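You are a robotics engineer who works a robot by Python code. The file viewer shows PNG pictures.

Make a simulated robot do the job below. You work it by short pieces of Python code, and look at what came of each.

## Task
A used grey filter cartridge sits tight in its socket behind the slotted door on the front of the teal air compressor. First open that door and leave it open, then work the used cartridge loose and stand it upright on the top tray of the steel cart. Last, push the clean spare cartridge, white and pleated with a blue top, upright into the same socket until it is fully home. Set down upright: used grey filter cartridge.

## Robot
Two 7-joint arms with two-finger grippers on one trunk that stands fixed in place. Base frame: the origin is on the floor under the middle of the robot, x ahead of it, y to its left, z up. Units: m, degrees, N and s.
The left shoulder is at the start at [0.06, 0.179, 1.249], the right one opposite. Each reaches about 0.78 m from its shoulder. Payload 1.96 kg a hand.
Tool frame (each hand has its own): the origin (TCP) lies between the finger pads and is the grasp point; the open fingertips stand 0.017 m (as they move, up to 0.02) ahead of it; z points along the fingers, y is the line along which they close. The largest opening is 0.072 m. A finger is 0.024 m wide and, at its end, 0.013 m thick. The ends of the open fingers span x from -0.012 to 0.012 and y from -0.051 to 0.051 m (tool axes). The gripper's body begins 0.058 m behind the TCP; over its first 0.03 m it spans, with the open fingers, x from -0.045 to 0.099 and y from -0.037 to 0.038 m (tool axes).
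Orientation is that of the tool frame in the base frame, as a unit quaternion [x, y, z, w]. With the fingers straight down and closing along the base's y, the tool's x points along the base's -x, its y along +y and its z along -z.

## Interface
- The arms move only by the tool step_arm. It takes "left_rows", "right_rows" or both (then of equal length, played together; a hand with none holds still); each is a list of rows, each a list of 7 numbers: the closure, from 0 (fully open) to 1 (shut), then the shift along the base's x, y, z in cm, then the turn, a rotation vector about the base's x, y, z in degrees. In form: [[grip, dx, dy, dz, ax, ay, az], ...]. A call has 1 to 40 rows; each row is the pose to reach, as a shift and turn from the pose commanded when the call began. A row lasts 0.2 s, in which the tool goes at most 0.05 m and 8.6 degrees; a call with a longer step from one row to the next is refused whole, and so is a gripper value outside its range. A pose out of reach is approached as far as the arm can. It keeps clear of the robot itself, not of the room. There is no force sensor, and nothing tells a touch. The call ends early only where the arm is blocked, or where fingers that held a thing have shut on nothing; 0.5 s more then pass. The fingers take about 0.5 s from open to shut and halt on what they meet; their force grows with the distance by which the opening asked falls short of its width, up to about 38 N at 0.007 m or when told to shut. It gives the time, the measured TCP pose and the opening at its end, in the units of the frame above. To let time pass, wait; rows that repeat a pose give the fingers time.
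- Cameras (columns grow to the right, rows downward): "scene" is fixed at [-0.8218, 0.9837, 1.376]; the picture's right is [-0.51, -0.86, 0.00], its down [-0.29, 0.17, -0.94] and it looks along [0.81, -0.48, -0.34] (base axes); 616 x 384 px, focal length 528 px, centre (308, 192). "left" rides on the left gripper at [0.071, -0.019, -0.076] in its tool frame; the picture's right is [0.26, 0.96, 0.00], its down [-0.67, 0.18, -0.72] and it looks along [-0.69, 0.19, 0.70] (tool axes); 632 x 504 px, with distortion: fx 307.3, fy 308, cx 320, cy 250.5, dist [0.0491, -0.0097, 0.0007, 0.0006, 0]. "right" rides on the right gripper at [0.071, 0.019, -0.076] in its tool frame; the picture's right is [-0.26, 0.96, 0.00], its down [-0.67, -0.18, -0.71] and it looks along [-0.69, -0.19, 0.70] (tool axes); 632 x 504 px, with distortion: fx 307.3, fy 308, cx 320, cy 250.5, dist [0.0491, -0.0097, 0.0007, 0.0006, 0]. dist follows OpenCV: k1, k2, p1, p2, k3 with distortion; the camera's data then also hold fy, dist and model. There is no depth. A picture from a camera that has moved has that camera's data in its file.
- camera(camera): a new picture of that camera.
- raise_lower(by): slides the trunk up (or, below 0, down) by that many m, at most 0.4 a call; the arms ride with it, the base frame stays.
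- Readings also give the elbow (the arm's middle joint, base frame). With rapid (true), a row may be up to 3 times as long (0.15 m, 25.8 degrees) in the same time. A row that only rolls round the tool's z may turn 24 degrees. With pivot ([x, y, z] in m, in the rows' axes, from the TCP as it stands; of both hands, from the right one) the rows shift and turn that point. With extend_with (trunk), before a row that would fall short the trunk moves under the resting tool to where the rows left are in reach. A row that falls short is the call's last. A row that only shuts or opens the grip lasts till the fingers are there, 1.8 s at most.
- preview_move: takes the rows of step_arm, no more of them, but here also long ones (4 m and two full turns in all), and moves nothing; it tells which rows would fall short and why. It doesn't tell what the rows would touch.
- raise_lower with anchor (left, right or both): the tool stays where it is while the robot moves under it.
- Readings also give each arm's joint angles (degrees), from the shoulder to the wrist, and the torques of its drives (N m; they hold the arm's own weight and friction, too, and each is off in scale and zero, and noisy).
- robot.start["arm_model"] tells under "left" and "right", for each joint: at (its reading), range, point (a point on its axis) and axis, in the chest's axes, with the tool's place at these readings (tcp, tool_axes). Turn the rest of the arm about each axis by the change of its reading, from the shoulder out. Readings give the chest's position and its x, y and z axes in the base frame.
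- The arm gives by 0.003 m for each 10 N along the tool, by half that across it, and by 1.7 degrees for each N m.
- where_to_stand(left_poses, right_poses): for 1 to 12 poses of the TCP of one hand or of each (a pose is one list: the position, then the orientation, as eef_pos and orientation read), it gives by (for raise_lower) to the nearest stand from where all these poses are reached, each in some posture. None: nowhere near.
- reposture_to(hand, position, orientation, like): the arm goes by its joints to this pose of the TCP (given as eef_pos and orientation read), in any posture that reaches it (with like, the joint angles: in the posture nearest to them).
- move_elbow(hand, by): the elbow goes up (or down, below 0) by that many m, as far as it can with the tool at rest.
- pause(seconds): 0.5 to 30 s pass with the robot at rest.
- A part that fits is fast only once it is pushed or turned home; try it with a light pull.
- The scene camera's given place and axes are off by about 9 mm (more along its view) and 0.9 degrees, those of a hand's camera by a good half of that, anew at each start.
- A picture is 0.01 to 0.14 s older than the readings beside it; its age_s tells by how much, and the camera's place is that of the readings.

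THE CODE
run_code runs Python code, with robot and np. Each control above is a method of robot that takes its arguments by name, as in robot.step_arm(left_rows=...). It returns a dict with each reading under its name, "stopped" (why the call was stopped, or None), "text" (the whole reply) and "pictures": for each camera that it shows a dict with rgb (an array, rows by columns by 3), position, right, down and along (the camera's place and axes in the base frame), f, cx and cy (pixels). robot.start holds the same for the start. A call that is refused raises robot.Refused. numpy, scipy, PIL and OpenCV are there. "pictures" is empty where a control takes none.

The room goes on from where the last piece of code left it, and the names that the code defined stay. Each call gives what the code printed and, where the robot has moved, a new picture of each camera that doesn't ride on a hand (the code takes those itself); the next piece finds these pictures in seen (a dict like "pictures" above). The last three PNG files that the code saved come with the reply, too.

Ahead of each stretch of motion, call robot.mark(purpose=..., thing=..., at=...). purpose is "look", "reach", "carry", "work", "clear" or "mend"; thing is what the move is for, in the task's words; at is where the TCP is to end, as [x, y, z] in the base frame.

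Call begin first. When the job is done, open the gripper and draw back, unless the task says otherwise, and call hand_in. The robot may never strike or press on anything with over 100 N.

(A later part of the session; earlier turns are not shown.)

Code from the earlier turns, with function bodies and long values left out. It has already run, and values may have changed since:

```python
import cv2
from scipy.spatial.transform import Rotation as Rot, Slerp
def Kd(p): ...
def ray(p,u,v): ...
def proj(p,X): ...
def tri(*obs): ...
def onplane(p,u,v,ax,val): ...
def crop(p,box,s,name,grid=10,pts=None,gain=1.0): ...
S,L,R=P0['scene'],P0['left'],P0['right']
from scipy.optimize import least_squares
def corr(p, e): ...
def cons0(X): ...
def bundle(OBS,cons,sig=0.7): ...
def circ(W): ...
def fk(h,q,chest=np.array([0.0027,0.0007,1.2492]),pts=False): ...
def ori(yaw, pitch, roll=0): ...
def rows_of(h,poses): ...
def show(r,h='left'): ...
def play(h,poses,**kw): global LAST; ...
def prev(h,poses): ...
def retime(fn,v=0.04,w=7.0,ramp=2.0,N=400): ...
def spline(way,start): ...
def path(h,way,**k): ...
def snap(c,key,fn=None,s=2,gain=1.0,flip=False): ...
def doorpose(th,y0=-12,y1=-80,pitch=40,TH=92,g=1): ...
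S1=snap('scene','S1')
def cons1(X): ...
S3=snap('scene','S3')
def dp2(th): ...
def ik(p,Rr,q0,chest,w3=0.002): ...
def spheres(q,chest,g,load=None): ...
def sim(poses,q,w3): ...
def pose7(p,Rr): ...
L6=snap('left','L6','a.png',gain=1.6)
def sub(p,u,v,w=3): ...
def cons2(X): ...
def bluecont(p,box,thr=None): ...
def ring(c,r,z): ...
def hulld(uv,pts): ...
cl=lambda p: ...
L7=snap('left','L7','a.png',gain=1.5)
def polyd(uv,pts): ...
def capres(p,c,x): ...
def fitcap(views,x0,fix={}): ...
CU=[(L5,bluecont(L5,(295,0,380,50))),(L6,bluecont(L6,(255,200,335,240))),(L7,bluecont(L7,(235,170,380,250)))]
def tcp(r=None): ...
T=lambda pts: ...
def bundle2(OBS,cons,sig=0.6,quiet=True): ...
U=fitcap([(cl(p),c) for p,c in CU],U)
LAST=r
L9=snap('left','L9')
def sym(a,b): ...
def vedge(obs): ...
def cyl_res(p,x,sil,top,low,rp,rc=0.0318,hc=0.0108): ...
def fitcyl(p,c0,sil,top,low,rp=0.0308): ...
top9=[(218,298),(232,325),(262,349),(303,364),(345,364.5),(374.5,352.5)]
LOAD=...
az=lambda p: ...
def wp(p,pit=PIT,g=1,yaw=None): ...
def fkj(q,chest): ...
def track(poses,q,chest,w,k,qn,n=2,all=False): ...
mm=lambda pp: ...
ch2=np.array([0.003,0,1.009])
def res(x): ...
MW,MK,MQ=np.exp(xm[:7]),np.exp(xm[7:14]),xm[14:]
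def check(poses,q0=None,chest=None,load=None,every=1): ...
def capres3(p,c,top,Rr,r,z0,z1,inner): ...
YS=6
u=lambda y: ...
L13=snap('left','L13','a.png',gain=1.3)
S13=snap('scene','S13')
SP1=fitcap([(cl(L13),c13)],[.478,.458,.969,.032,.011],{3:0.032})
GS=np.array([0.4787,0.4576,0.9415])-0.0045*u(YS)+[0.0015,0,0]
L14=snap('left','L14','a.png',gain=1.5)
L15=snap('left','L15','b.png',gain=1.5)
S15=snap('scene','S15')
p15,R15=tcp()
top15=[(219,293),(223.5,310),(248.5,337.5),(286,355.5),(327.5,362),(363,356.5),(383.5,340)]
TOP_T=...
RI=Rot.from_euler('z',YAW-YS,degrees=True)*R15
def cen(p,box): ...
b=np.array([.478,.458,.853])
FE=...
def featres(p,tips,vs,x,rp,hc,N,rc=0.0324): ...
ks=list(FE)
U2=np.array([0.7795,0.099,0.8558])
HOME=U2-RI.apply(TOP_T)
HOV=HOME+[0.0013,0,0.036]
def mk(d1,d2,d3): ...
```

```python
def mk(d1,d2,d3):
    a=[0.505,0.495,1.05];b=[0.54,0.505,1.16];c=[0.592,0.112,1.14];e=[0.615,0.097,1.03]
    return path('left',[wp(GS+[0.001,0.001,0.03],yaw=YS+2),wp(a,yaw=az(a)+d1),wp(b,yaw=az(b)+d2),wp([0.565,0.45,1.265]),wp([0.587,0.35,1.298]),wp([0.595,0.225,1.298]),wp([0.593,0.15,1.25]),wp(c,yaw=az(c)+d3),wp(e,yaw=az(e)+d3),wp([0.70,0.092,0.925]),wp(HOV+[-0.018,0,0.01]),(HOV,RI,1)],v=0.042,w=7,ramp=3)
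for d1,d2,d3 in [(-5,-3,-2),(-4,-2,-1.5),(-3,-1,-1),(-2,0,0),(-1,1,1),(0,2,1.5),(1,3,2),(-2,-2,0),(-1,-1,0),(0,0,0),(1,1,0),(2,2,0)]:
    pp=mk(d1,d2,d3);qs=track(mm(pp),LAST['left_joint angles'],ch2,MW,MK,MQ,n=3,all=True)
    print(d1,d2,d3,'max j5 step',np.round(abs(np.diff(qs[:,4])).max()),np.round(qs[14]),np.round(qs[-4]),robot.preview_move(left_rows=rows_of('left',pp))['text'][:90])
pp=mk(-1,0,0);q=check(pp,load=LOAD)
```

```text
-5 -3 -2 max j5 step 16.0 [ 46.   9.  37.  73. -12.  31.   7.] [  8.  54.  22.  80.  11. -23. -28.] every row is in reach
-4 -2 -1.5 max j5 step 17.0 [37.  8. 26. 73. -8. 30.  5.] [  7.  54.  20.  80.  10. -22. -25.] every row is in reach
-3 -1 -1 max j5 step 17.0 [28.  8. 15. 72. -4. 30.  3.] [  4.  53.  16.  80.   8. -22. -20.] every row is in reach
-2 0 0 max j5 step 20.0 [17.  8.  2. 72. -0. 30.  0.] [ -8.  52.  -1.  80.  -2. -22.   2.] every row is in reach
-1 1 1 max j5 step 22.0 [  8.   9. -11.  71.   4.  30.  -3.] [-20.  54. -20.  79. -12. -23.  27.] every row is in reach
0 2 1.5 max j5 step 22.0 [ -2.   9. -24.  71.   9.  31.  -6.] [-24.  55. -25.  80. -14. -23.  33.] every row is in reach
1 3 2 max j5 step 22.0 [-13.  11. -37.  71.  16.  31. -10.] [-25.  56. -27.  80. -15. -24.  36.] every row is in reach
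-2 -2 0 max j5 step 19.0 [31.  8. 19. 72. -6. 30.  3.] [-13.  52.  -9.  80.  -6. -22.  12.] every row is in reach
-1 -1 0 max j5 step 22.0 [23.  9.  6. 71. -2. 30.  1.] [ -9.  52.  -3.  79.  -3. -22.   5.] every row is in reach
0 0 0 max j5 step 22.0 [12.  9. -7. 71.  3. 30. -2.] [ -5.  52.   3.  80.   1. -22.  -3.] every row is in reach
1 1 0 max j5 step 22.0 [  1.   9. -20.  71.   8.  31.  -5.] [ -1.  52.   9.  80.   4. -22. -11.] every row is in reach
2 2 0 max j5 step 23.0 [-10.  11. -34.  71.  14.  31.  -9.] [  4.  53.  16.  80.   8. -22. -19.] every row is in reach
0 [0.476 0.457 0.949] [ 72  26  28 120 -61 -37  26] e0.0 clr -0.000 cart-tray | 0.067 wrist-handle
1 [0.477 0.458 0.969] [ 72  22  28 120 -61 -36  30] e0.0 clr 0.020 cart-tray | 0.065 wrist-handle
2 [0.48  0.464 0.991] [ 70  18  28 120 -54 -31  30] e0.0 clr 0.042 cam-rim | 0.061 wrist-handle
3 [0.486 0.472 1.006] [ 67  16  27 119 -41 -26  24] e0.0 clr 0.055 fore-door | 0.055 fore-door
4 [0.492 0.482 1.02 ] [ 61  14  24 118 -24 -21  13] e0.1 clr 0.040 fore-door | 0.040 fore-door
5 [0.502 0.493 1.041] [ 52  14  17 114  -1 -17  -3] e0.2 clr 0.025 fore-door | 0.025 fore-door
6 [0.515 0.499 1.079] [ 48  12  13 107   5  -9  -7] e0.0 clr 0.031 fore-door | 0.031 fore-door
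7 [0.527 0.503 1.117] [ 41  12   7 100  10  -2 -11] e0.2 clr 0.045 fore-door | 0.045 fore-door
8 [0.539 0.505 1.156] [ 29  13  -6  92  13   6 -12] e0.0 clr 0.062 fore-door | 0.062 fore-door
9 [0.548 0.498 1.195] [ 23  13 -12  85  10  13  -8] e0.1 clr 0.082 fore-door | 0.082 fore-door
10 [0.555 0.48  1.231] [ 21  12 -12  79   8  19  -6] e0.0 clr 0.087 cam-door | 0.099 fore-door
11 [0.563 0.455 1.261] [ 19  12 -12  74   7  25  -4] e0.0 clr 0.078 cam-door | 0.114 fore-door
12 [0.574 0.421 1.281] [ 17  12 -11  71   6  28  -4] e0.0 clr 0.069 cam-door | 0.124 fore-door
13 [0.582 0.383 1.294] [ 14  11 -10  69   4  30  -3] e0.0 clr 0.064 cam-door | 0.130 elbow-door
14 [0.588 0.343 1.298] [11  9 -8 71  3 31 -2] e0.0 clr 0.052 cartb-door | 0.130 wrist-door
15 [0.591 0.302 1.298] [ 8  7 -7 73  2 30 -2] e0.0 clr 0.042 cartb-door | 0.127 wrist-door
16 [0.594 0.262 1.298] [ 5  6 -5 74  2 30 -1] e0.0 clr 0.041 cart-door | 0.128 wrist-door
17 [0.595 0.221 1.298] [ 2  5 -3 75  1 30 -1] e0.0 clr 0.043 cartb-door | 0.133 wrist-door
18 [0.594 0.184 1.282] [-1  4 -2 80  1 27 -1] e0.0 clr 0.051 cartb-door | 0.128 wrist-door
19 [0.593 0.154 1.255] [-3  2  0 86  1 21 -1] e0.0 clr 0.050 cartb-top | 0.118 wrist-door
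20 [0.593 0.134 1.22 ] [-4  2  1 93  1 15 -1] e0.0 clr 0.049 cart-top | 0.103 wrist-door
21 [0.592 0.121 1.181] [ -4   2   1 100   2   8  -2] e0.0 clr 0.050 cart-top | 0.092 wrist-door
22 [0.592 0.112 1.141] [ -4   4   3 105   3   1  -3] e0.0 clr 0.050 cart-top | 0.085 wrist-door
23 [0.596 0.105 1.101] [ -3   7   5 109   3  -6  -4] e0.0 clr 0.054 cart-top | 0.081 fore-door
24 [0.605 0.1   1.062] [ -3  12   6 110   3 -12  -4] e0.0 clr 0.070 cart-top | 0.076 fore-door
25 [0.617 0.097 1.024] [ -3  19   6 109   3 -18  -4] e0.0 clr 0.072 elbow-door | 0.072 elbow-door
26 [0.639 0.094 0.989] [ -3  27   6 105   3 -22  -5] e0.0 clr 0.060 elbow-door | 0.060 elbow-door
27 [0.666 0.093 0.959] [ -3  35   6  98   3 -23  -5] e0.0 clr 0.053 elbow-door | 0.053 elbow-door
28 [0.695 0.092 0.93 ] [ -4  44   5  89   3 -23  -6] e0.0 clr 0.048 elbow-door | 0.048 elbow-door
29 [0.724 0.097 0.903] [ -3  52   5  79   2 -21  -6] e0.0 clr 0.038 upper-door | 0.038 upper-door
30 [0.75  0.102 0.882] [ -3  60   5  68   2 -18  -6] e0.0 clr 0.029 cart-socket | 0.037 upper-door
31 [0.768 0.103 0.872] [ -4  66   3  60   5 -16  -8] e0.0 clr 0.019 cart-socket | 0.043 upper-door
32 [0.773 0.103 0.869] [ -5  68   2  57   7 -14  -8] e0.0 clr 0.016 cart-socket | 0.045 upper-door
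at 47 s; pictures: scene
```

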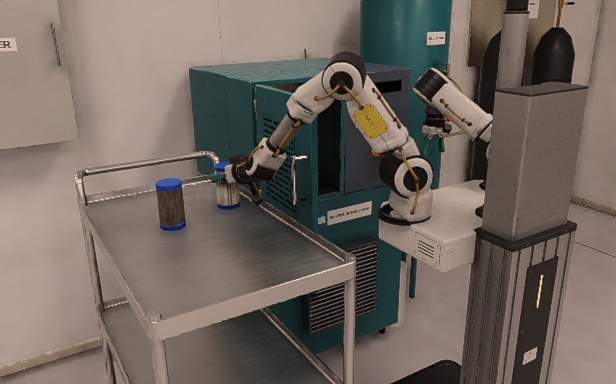

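```python
a=[0.498,0.51,1.05];b=[0.53,0.52,1.16];c=[0.592,0.112,1.14];e=[0.615,0.097,1.03]
pp=path('left',[wp(GS+[0.001,0.001,0.03],yaw=YS+2),wp(a,yaw=az(a)-2),wp(b,yaw=az(b)-0.3),wp([0.562,0.455,1.265]),wp([0.587,0.35,1.298]),wp([0.595,0.225,1.298]),wp([0.593,0.15,1.25]),wp(c),wp(e),wp([0.70,0.092,0.925]),wp(HOV+[-0.018,0,0.01]),(HOV,RI,1)],v=0.042,w=7,ramp=3)
q=check(pp,load=LOAD,every=3);r=prev('left',pp)
if 'every row' in r['text'] and abs(q[2])<12 and abs(q[4])<30:
    robot.mark(purpose='carry',thing='clean spare cartridge',at=list(HOV))
    play('left',pp)
    L16=snap('left','L16','a.png',gain=1.3)
```

```text
0 [0.476 0.457 0.949] [ 72  26  28 120 -61 -37  26] e0.0 clr -0.000 cart-tray | 0.067 wrist-handle
3 [0.483 0.478 1.006] [ 67  16  27 119 -43 -26  25] e0.0 clr 0.057 cam-rim | 0.060 fore-door
6 [0.506 0.514 1.078] [ 51  13  14 107  -1  -9  -3] e0.0 clr 0.041 fore-door | 0.041 fore-door
9 [0.54  0.511 1.196] [32 13 -3 84  3 13 -2] e0.0 clr 0.086 fore-door | 0.086 fore-door
12 [0.57  0.429 1.279] [25 11 -1 71  1 28 -1] e0.0 clr 0.072 cam-door | 0.123 fore-door
15 [0.591 0.31  1.298] [16  7  3 72  0 30  0] e0.0 clr 0.042 cartb-door | 0.127 wrist-door
18 [0.594 0.189 1.286] [ 8  4  7 79 -1 27  0] e0.0 clr 0.049 cartb-door | 0.130 wrist-door
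21 [0.592 0.123 1.186] [ 3  2  9 99  0  9  0] e0.0 clr 0.050 cart-top | 0.093 wrist-door
24 [0.604 0.1   1.065] [-13  12  -5 110  -4 -12   5] e0.0 clr 0.068 cart-top | 0.080 fore-door
27 [0.665 0.093 0.96 ] [-11  35  -4  98  -3 -23   5] e0.0 clr 0.069 elbow-door | 0.069 elbow-door
30 [0.75  0.102 0.882] [ -8  60  -3  68  -3 -18   5] e0.0 clr 0.029 cart-socket | 0.053 upper-door
32 [0.773 0.103 0.869] [ -9  68  -4  57   1 -14   3] e0.0 clr 0.016 cart-socket | 0.056 upper-door
every row is in reach
t 54.1 stopped None pos [0.7708 0.1006 0.8682] err mm [-2.6 -2.  -0.5] rot err [ 0.27 -0.09 -0.  ] w 0.0684
  q [-10.2, 66.2, -6.8, 59.2, 0.6, -15.1, 5.6] tau [-0.15, -18.27, -0.86, -6.96, -0.13, -1.31, -0.02] elbow [0.317, 0.1373, 1.0865] chest [0.003, -0.0011, 1.0094]
at 54 s; pictures: scene, a.png
```

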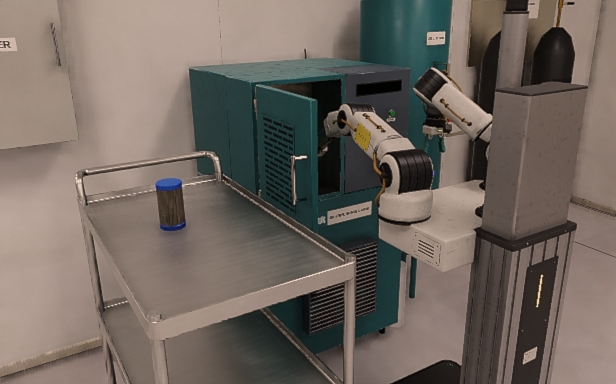

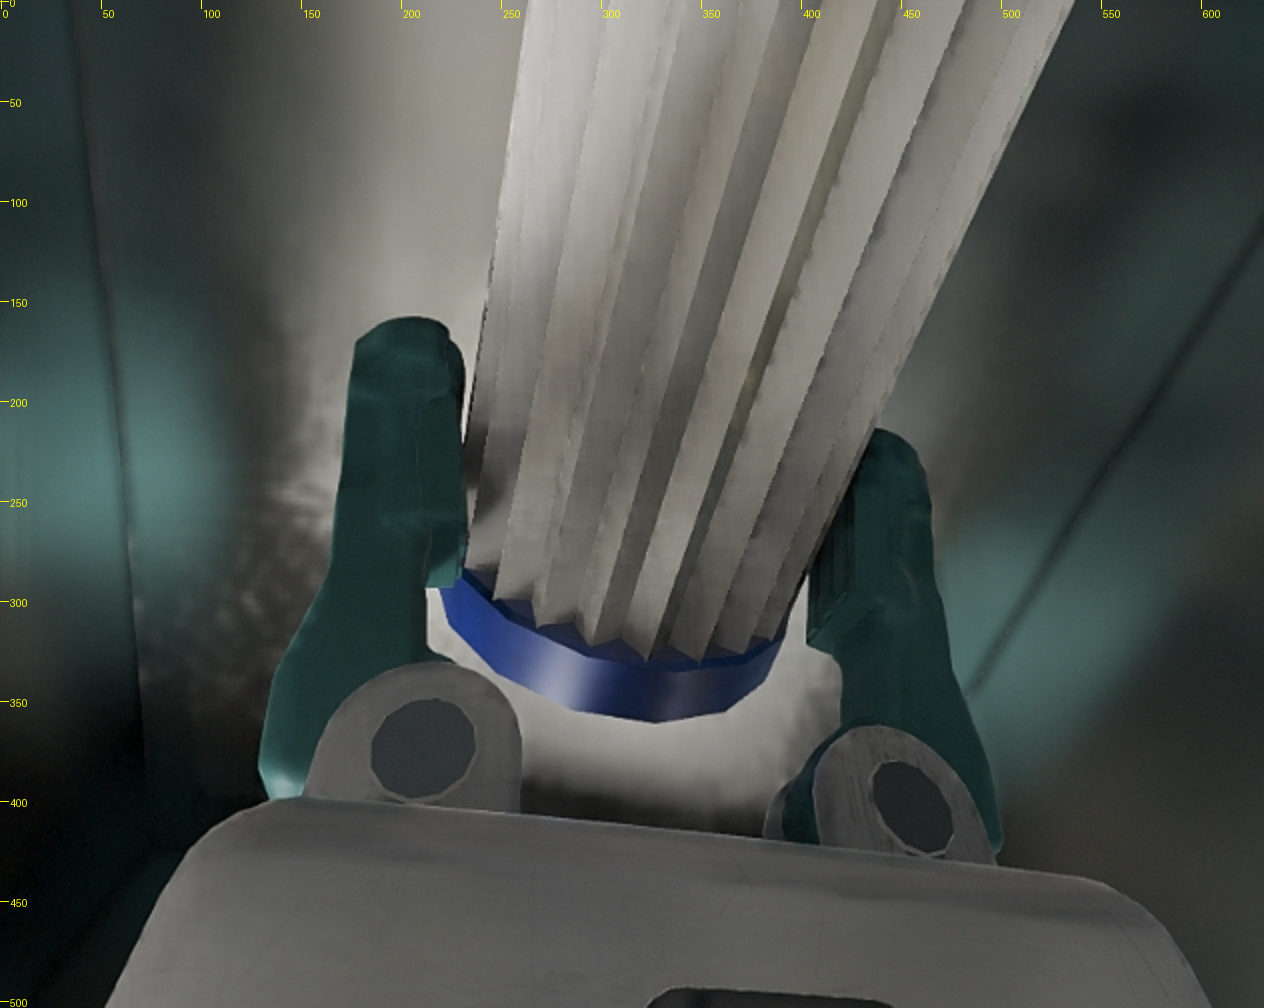

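```python
def edgefit(p,a,b,half=5,n=25):
    g=cv2.GaussianBlur(p['rgb'].astype(np.float32).mean(2),(0,0),0.7);a=np.array(a,float);b=np.array(b,float)
    d=(b-a)/np.linalg.norm(b-a);nn=np.array([d[1],-d[0]]);ts=np.arange(-half,half+.01,.25);S_=np.linspace(0,1,n);off=[]
    from scipy.ndimage import map_coordinates as mc
    for s in S_:
        c=a+(b-a)*s
        pr=np.mean([mc(g,[(c+d*k)[1]+ts*nn[1],(c+d*k)[0]+ts*nn[0]],order=1,mode='nearest') for k in range(-3,4)],0)
        off.append(ts[np.argmax(abs(np.gradient(pr)))])
    s=least_squares(lambda x:x[0]+x[1]*S_-off,[np.median(off),0],loss='cauchy',f_scale=.4)
    return [tuple(a+(b-a)*t+nn*(s.x[0]+s.x[1]*t)) for t in (0,.5,1)]
def inhand(p,pr,tips,vs,c0):
    sil=edgefit(p,(262,6),(238,190))+edgefit(p,(530,6),(442,202))
    s=least_squares(lambda x:np.r_[featres(cl(p),tips,vs,x,0.0316,0.0109,24.25),2*cyl_res(cl(p),x,sil,[],[],x[7]),(x[7]-.0315)/.0003],np.r_[c0,0,0,np.pi,np.pi,.0315],x_scale='jac');x=s.x
    ax=Rot.from_rotvec([x[3],x[4],0]).apply([0,0,1])
    print(np.round(sil,1).tolist());print('top',x[:3],'tilt',np.degrees(x[3:5]),'bottom',x[:3]-0.12*ax,'rms',np.sqrt(np.mean(s.fun**2)),'tool top',pr[1].inv().apply(x[:3]-pr[0]),'tool ax',pr[1].inv().apply(ax))
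    return x
crop(L16,(210,250,410,375),6,'a.png',gain=1.5);crop(L15,(210,250,410,375),6,'b.png',gain=1.9)
tips16=[(231.5,284),(246.7,299.3),(268.3,313.3),(295,322.5),(323,330),(349.5,330.5),(371.5,326.5),(385.5,320)]
top16=[(219,293),(224,311),(248,336.5),(286,354.5),(327.5,361),(362,355),(383,340)]
tips15=[(231.5,284.5),(246.7,300),(268.3,314.2),(295,324),(323.5,331.5),(350,332),(372,328),(386,321)]
x15=inhand(L15,(p15,R15),tips15,top15,SP1[:3])
p16,R16=tcp();x16=inhand(L16,(p16,R16),tips16,top16,U2+[0,0,.035])
```

```text
[[262.9, 6.1], [249.4, 97.9], [236.0, 189.7], [527.0, 4.7], [484.7, 103.4], [442.3, 202.1]]
top [0.4824 0.4558 0.9658] tilt [ 0.098  -0.8712] bottom [0.4842 0.456  0.8458] rms 1.034812028977211 tool top [-0.024  -0.0029 -0.0008] tool ax [-0.934   0.0037 -0.3574]
[[262.8, 6.1], [249.4, 97.9], [236.1, 189.7], [533.3, 7.5], [487.6, 104.7], [442.0, 202.0]]
top [0.7786 0.0976 0.8922] tilt [0.7624 0.5781] bottom [0.7774 0.0992 0.7722] rms 0.7928863102866108 tool top [-0.0253 -0.0021 -0.0007] tool ax [-0.9435 -0.0036 -0.3314]
at 54 s; pictures: a.png, b.png
```

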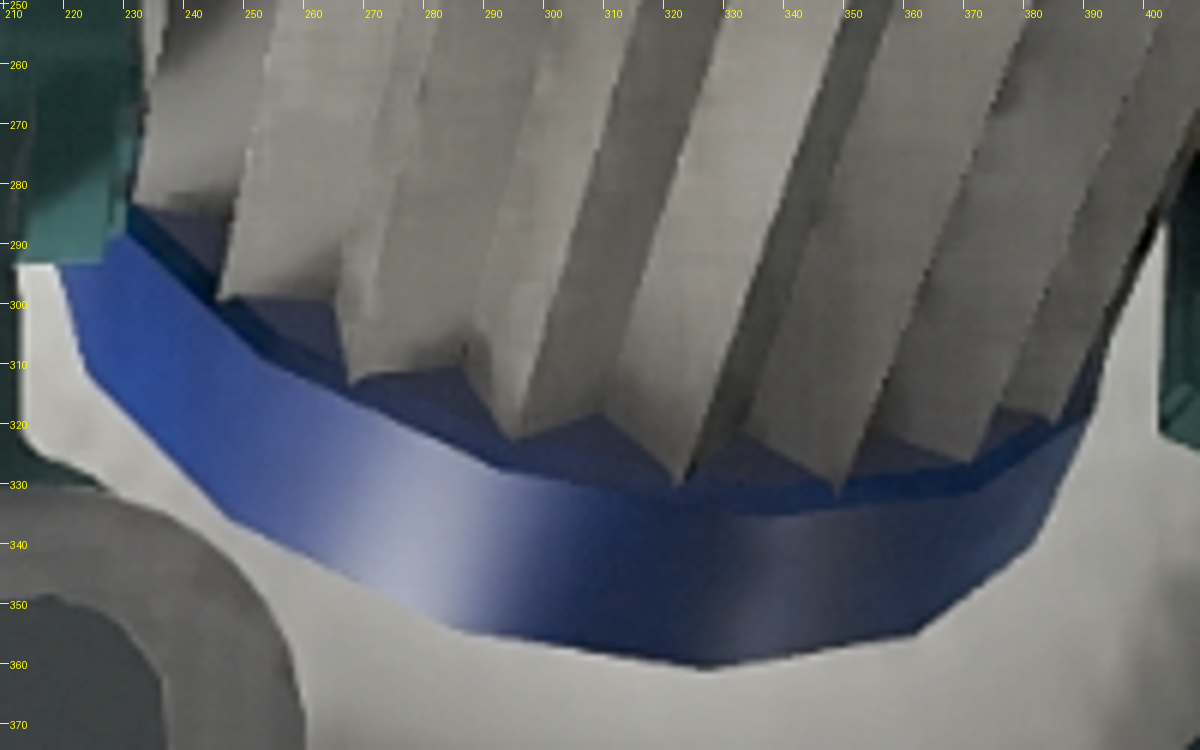

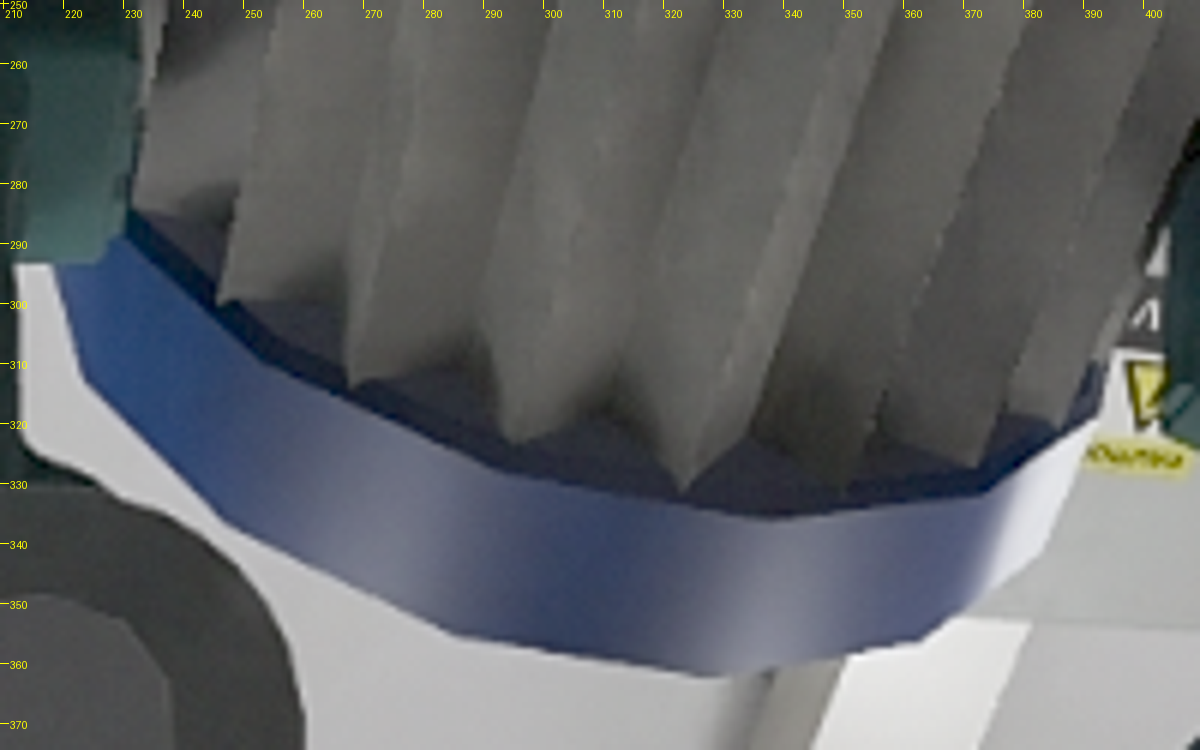

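```python
XY=np.array([0.7742,0.1021])
robot.mark(purpose='work',thing='clean spare cartridge',at=list(HOME))
play('left',[(np.r_[XY,z],RI,1) for z in (0.865,0.859,0.853,0.848,0.844,0.842)])
L17=snap('left','L17','a.png',gain=1.3)
```

```text
t 55.6 stopped None pos [0.772  0.1018 0.8462] err mm [-2.2 -0.3  4.2] rot err [ 0.43 -0.25 -0.03] w 0.0684
  q [-10.2, 70.2, -7.1, 56.3, 1.2, -16.4, 5.4] tau [-0.36, -14.13, -1.52, -4.08, 0.09, -0.18, 0.04] elbow [0.3199, 0.1346, 1.0721] chest [0.0027, -0.0004, 1.0081]
at 56 s; pictures: scene, a.png
```

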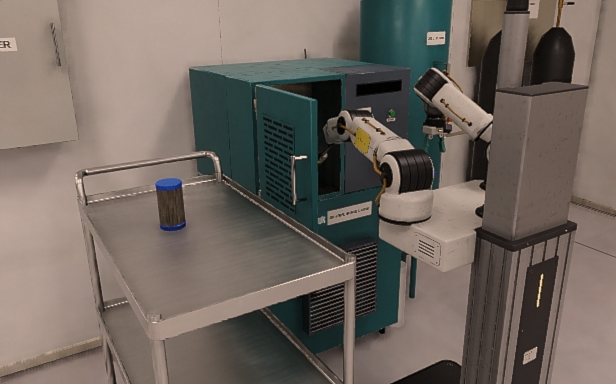

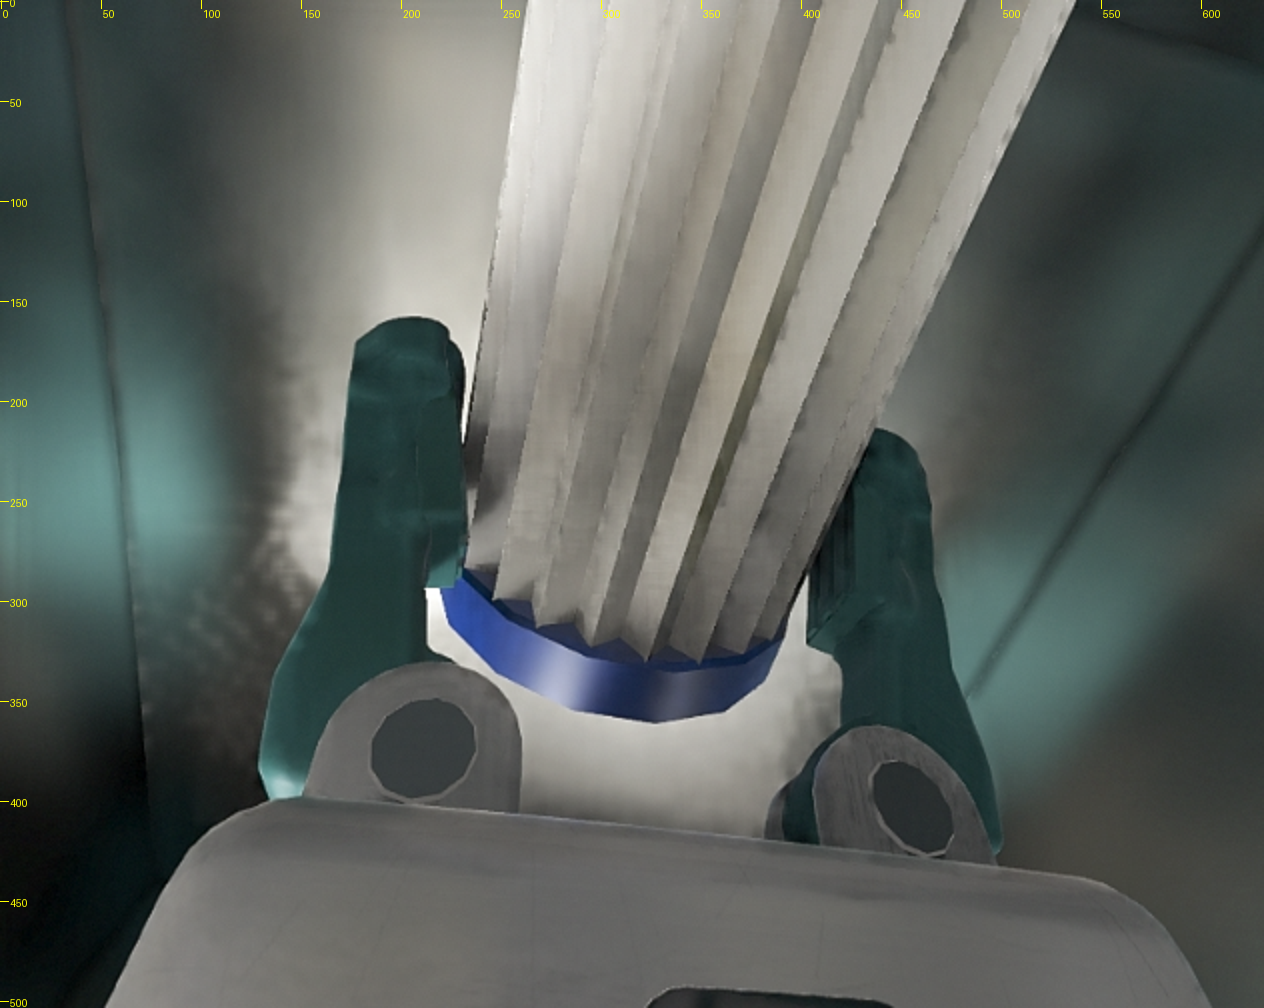

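```python
ot=np.array([(276.9,126.9),(280.2,122.6),(288,120.5),(298,119.9),(312.4,121.8),(326.6,126.6),(338,133),(344.5,139.5),(345.6,143.8),(342.4,146.6),(278.4,131.6)])
it=np.array([(280.6,128.4),(283.8,124.2),(290.9,122),(300.9,121.9),(313.8,123.9),(325.2,128),(335.2,133.5),(340.5,138.8),(341.5,143.5)])
bt=np.array([(283.8,104.9),(292.4,101.9),(303.8,101.4),(319.5,104.2),(333.8,110.2),(343.8,117.4)])
for xs in [0.776,0.7795,0.783]:
    def f(x):
        c=[xs,x[0]];p=cl(L6)
        return np.r_[hulld(proj(p,ring(c,x[1],x[3])),ot),hulld(proj(p,ring(c,x[2],x[3])),it),hulld(proj(p,ring(c,x[1],x[4])),bt)]
    s=least_squares(f,[.099,.04,.035,.753,.733],x_scale=.001);print(xs,s.x,np.sqrt(np.mean(s.fun**2)))
    fitcap([(cl(L6),CU[1][1])],U,{0:xs})
p17,R17=tcp();x17=inhand(L17,(p17,R17),tips16,top16,U2+[0,0,.015])
crop(L7,(400,0,470,50),14,'a.png',gain=1.5,pts=np.r_[proj(cl(L7),ring(U2,.0395,.752)),proj(cl(L7),ring(U2,.035,.752))])
crop(L13,(400,0,470,50),14,'b.png',gain=1.5,pts=np.r_[proj(cl(L13),ring([.4789,.4576],.0324,.966-.109)),proj(cl(L13),ring([.4789,.4576],.0324,.966-.12))])
R17p=snap('right','R17','c.png',gain=1.3)
```

```text
0.776 [0.0986 0.0392 0.0351 0.7542 0.7354] 0.2496523971544177
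fit [0.776  0.0982 0.8575 0.0315 0.011 ] rms 0.21134378260276176 med 0.1262459295527607
0.7795 [0.0986 0.0396 0.0354 0.7529 0.734 ] 0.24965239715441687
fit [0.7795 0.0982 0.8572 0.0318 0.0111] rms 0.21134370858336726 med 0.1262443276357078
0.783 [0.0986 0.04   0.0358 0.7516 0.7325] 0.2496523971544156
fit [ 0.783  -0.1262  1.0826 -0.9919  0.4649] rms 0.0 med 0.0
[[262.7, 6.1], [249.4, 97.9], [236.0, 189.7], [533.8, 7.7], [487.9, 104.9], [442.0, 202.0]]
top [0.7812 0.0977 0.869 ] tilt [1.0179 0.4539] bottom [0.7803 0.0998 0.7491] rms 0.8076755013985567 tool top [-0.0248 -0.003   0.0012] tool ax [-0.9438 -0.0054 -0.3306]
at 56 s; pictures: a.png, b.png, c.png
```

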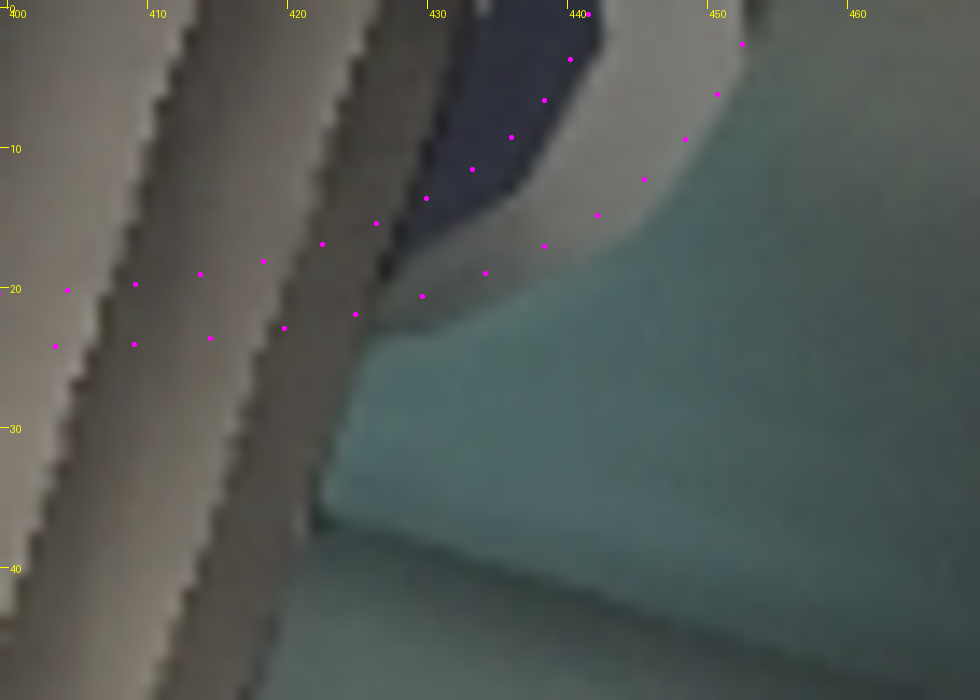

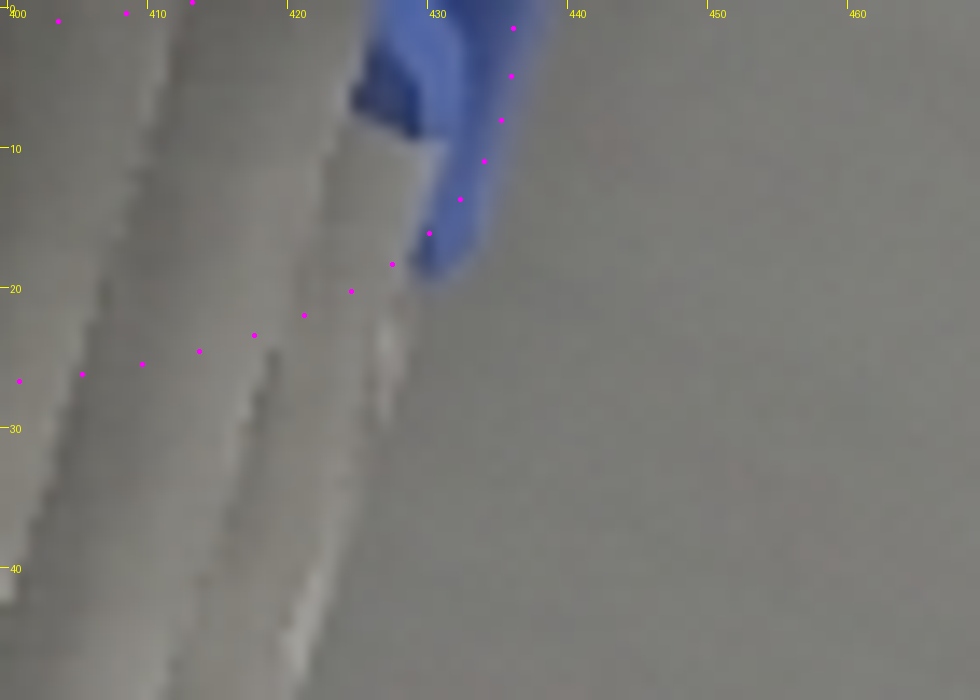

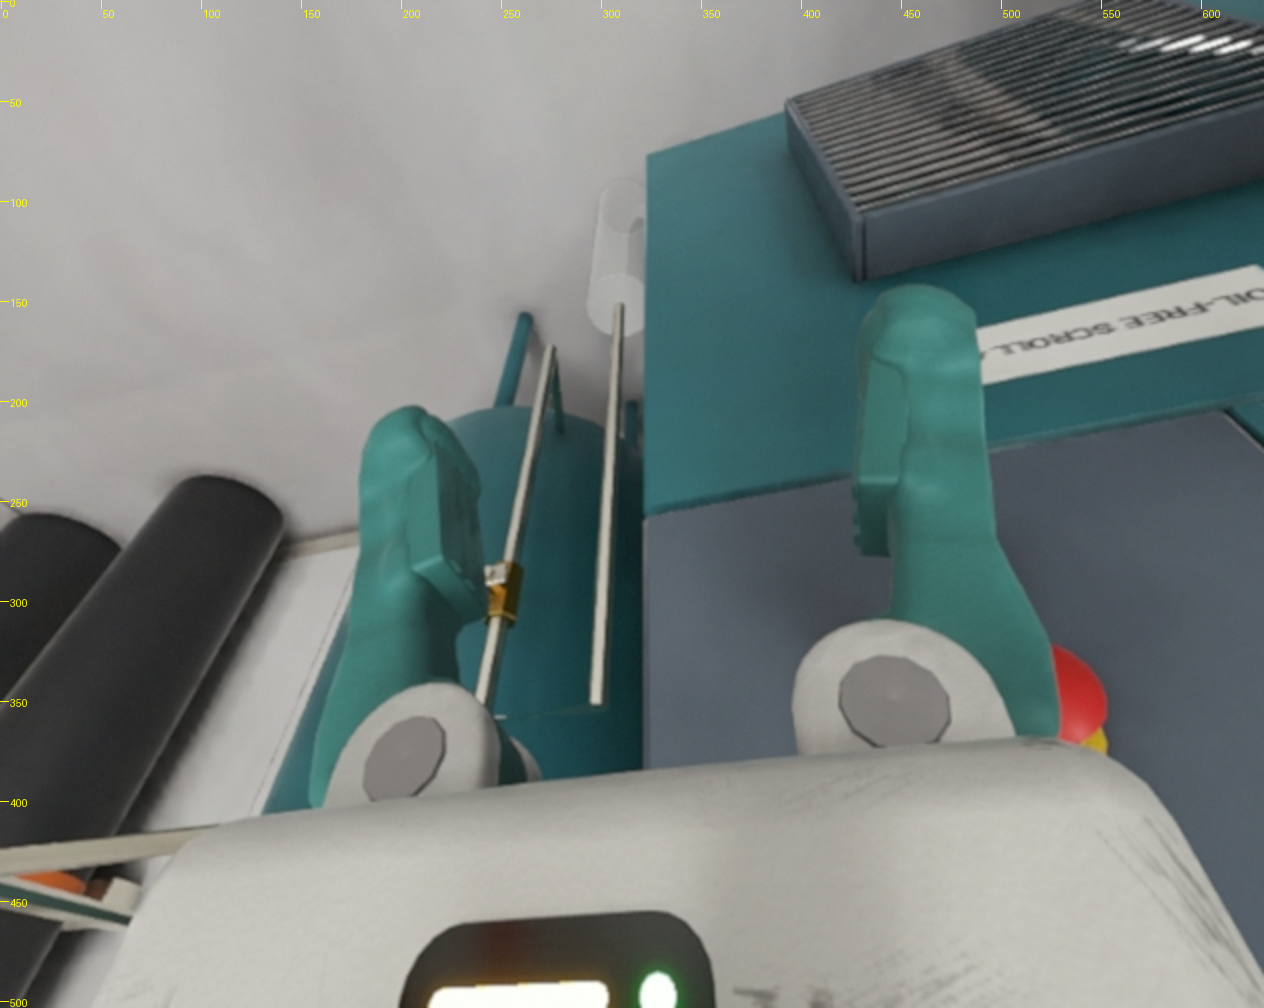

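```python
RI2=Rot.from_euler('x',-0.7,degrees=True)*RI
tw=lambda a:Rot.from_euler('z',a,degrees=True)*RI2
play('left',[(np.r_[XY,z],tw(a),1) for z,a in zip(np.linspace(0.840,0.828,8),(2,3.5,2.5,0,-2.5,-3.5,-2,0))])
L18=snap('left','L18','a.png',gain=1.3)
```

```text
t 57.5 stopped None pos [0.7742 0.1006 0.8328] err mm [ 0.  -1.5  4.8] rot err [ 0.23 -0.4   0.05] w 0.0684
  q [-9.7, 72.7, -6.3, 54.5, 1.2, -17.4, 5.7] tau [-0.89, -12.88, -0.71, -3.04, 0.13, 0.27, 0.15] elbow [0.3244, 0.1361, 1.059] chest [0.0027, -0.0003, 1.008]
at 58 s; pictures: scene, a.png
```

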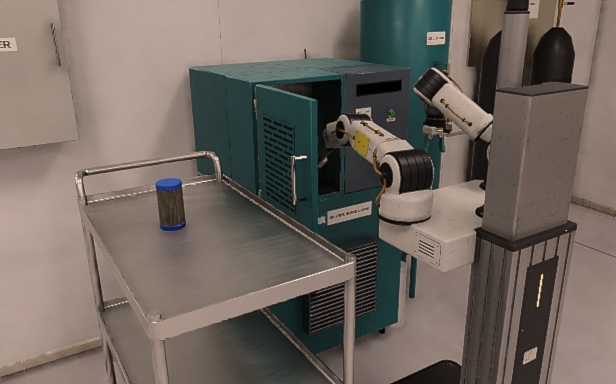

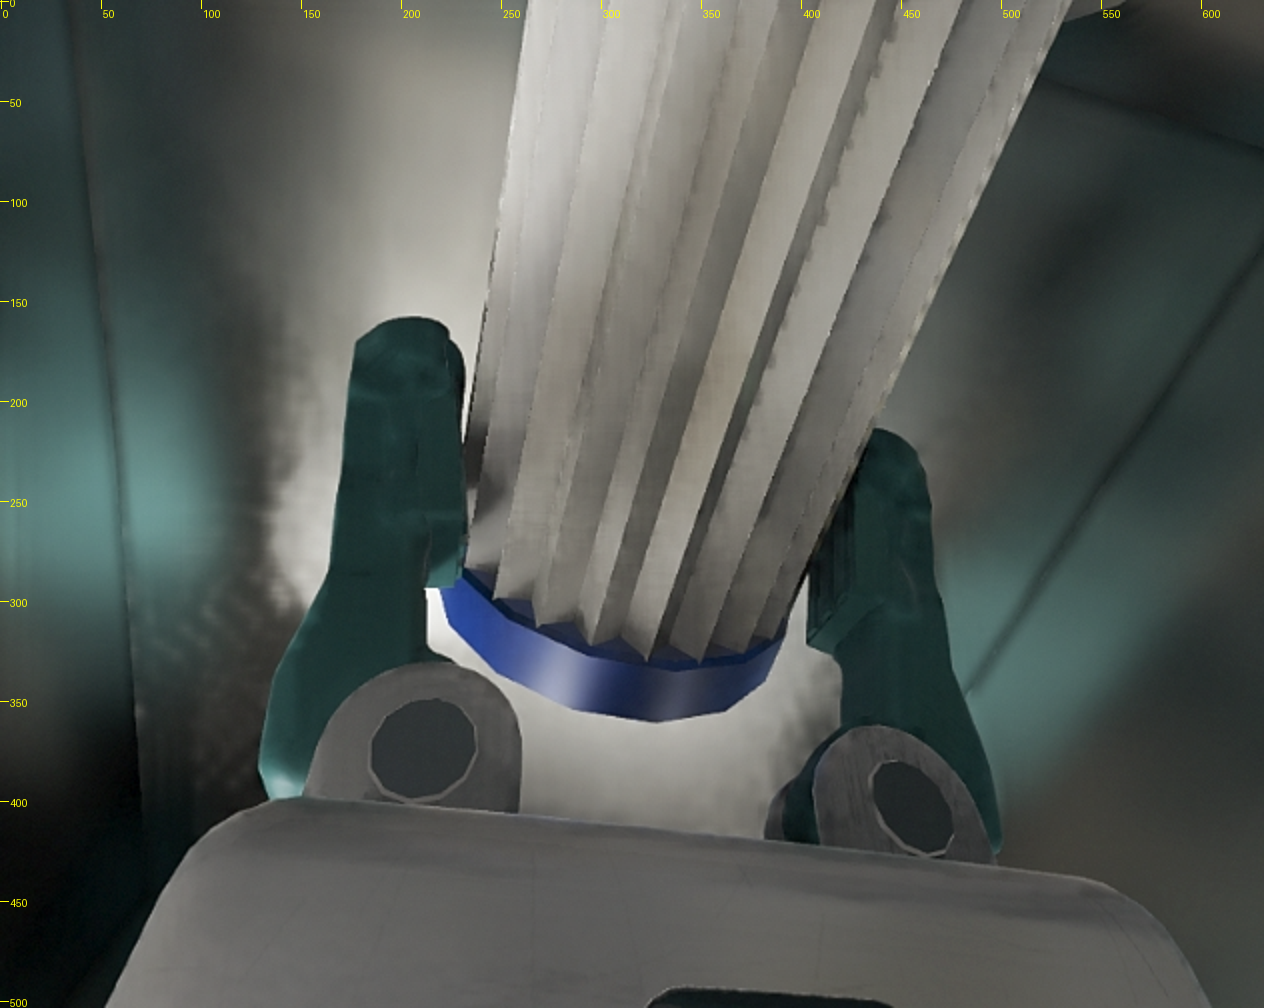

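```python
XY=np.array([0.7732,0.1021])
play('left',[(np.r_[XY,z],RI2,1) for z in (0.825,0.821,0.818,0.816)])
L19=snap('left','L19','a.png',gain=1.3)
```

```text
t 58.6 stopped None pos [0.774  0.1005 0.8327] err mm [ 0.8 -1.6 16.7] rot err [ 0.2  -1.04  0.05] w 0.0684
  q [-9.6, 73.8, -6.4, 53.0, 1.4, -17.6, 5.6] tau [-0.72, 1.06, 0.47, 5.63, -0.13, 4.16, 0.15] elbow [0.3268, 0.1381, 1.052] chest [-0.0009, -0.0009, 1.0094]
at 59 s; pictures: scene, a.png
```

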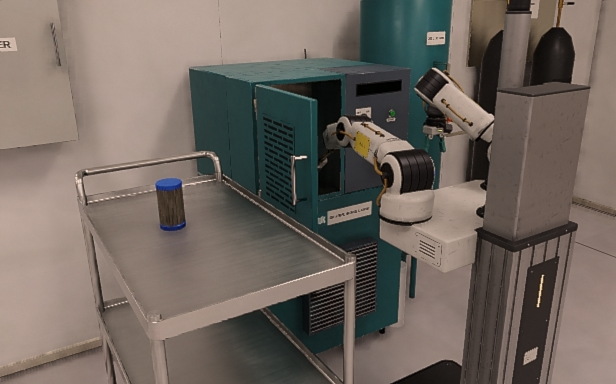

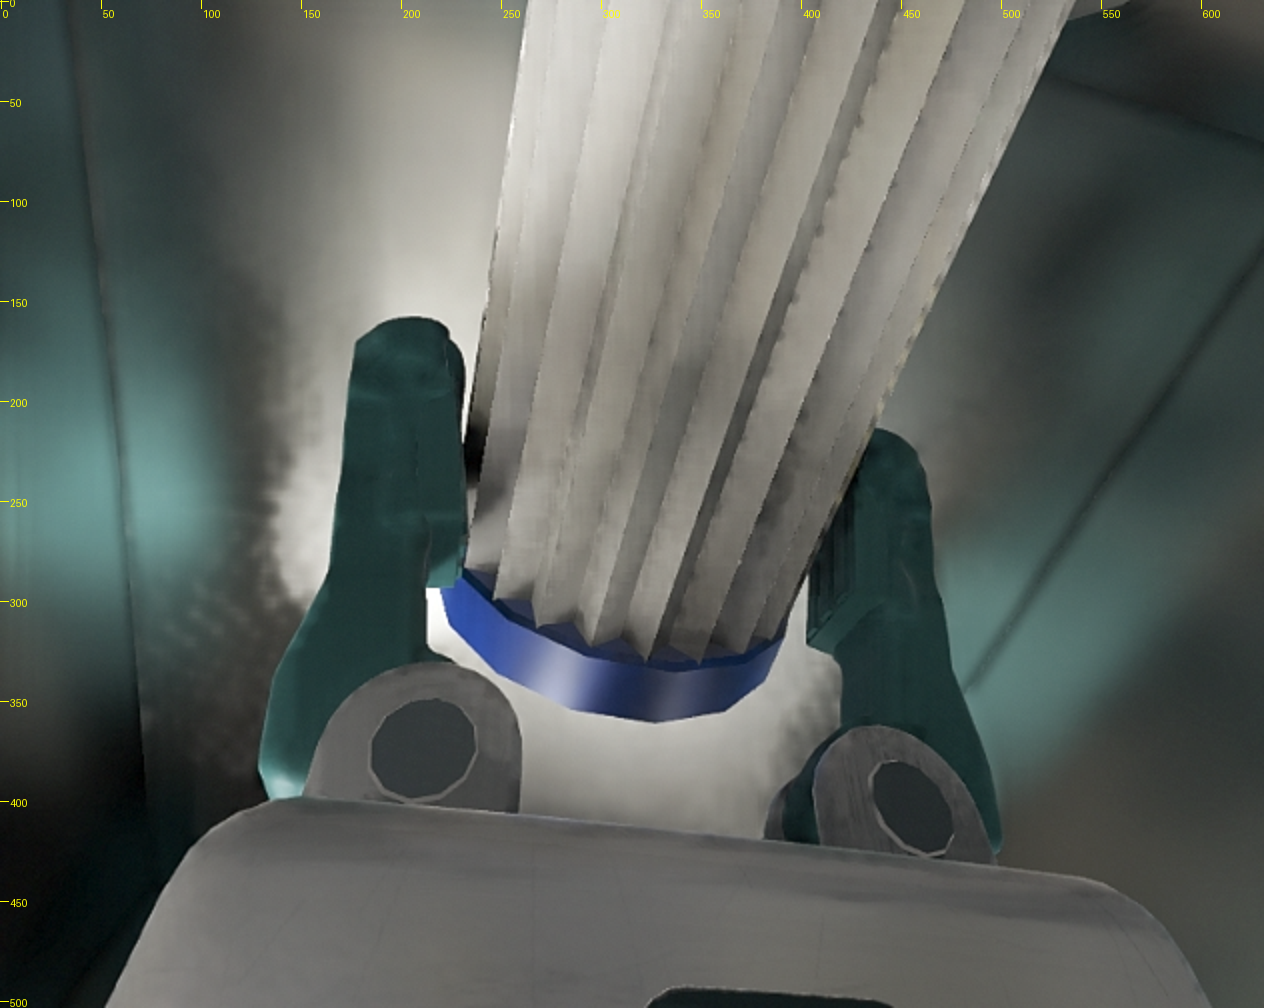

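```python
XY=np.array([0.7742,0.1016])
play('left',[(np.r_[XY,z],RI2,1) for z in (0.822,0.829,0.8335,0.8355,0.836)])
L20=snap('left','L20','a.png',gain=1.3)
for p in (L18,L19,L20):
    e=edgefit(p,(545,45),(625,72),half=8);print(np.round(e,1).tolist(),onplane(cl(p),*e[1],0,0.879),p['position'])
```

```text
t 60.1 stopped None pos [0.7724 0.1005 0.8365] err mm [-1.8 -1.1  0.5] rot err [ 0.06  0.11 -0.09] w 0.0684
  q [-9.5, 71.6, -5.9, 55.3, 0.7, -16.9, 5.8] tau [-0.2, -18.91, -1.01, -6.92, -0.12, -1.38, 0.02] elbow [0.3255, 0.1369, 1.0649] chest [0.0039, 0.0002, 1.0089]
[[542.9, 51.2], [583.1, 64.1], [623.3, 77.1]] [0.879  0.2186 0.7357] [0.6767 0.0893 0.791 ]
[[543.9, 48.4], [584.2, 60.7], [624.6, 73.1]] [0.879  0.2171 0.7364] [0.6781 0.089  0.7904]
[[544.8, 45.6], [584.6, 59.6], [624.4, 73.7]] [0.879  0.218  0.7361] [0.6782 0.09   0.7954]
at 60 s; pictures: scene, a.png
```

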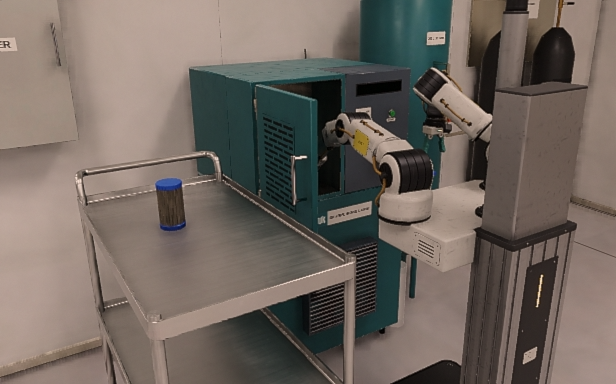

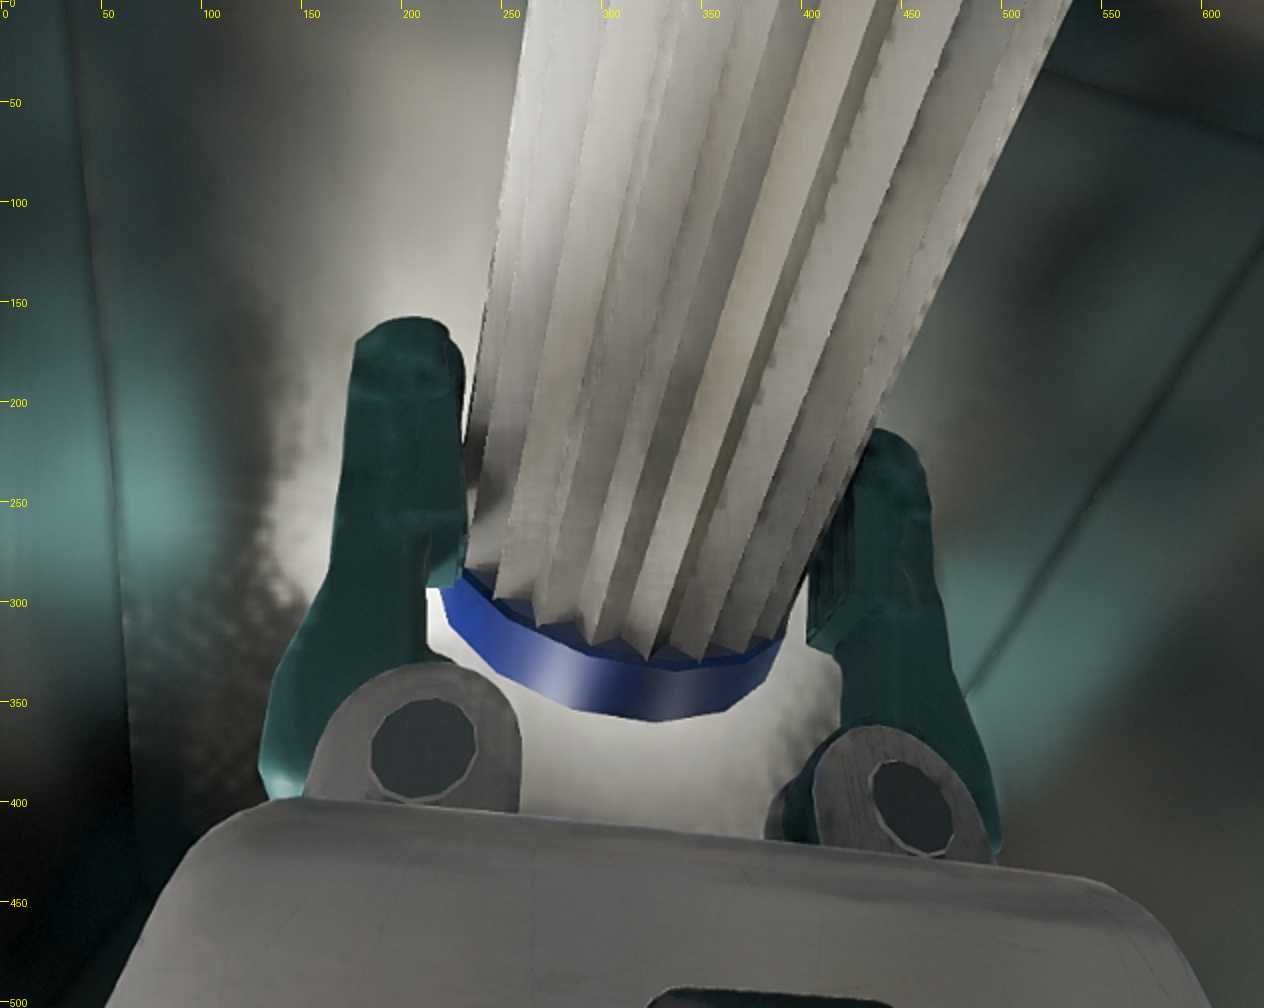

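```python
robot.mark(purpose='mend',thing='clean spare cartridge',at=[0.773,0.102,0.866])
XY=np.array([0.7735,0.1025])
r=play('left',[(np.r_[XY,z],RI2,1) for z in (0.838,0.841,0.843)])
L21=snap('left','L21')
if r['left_joint torques'][5]>-1.8:
    r=play('left',[(np.r_[XY,z],RI2,1) for z in (0.847,0.855,0.863,0.868)])
    L22=snap('left','L22','a.png',gain=1.3)
    x22=inhand(L22,tcp(),tips16,top16,U2+[0,0,.03])
```

```text
t 61.1 stopped None pos [0.7732 0.1013 0.8427] err mm [-0.3 -1.2 -0.3] rot err [ 0.05 -0.04 -0.09] w 0.0684
  q [-9.4, 70.4, -5.7, 56.3, 0.5, -16.6, 5.9] tau [-1.23, -18.51, -1.19, -6.27, -0.01, -1.49, -0.07] elbow [0.3254, 0.1383, 1.0681] chest [0.0039, 0.0002, 1.009]
t 62.4 stopped None pos [0.7722 0.1017 0.8685] err mm [-1.3 -0.8  0.5] rot err [ 0.05 -0.04 -0.09] w 0.0684
  q [-9.3, 66.2, -5.4, 59.0, -0.1, -15.2, 5.9] tau [-0.26, -18.51, -1.06, -6.64, -0.1, -1.36, 0.01] elbow [0.321, 0.1416, 1.087] chest [0.0039, 0.0002, 1.009]
[[263.1, 6.1], [249.6, 97.9], [236.2, 189.8], [532.1, 6.9], [486.8, 104.4], [441.6, 201.8]]
top [0.7786 0.0991 0.8926] tilt [-0.3114  0.2996] bottom [0.778  0.0985 0.7727] rms 0.763807514924469 tool top [-0.025  -0.0022 -0.002 ] tool ax [-0.9415 -0.0015 -0.3369]
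at 62 s; pictures: scene, a.png
```

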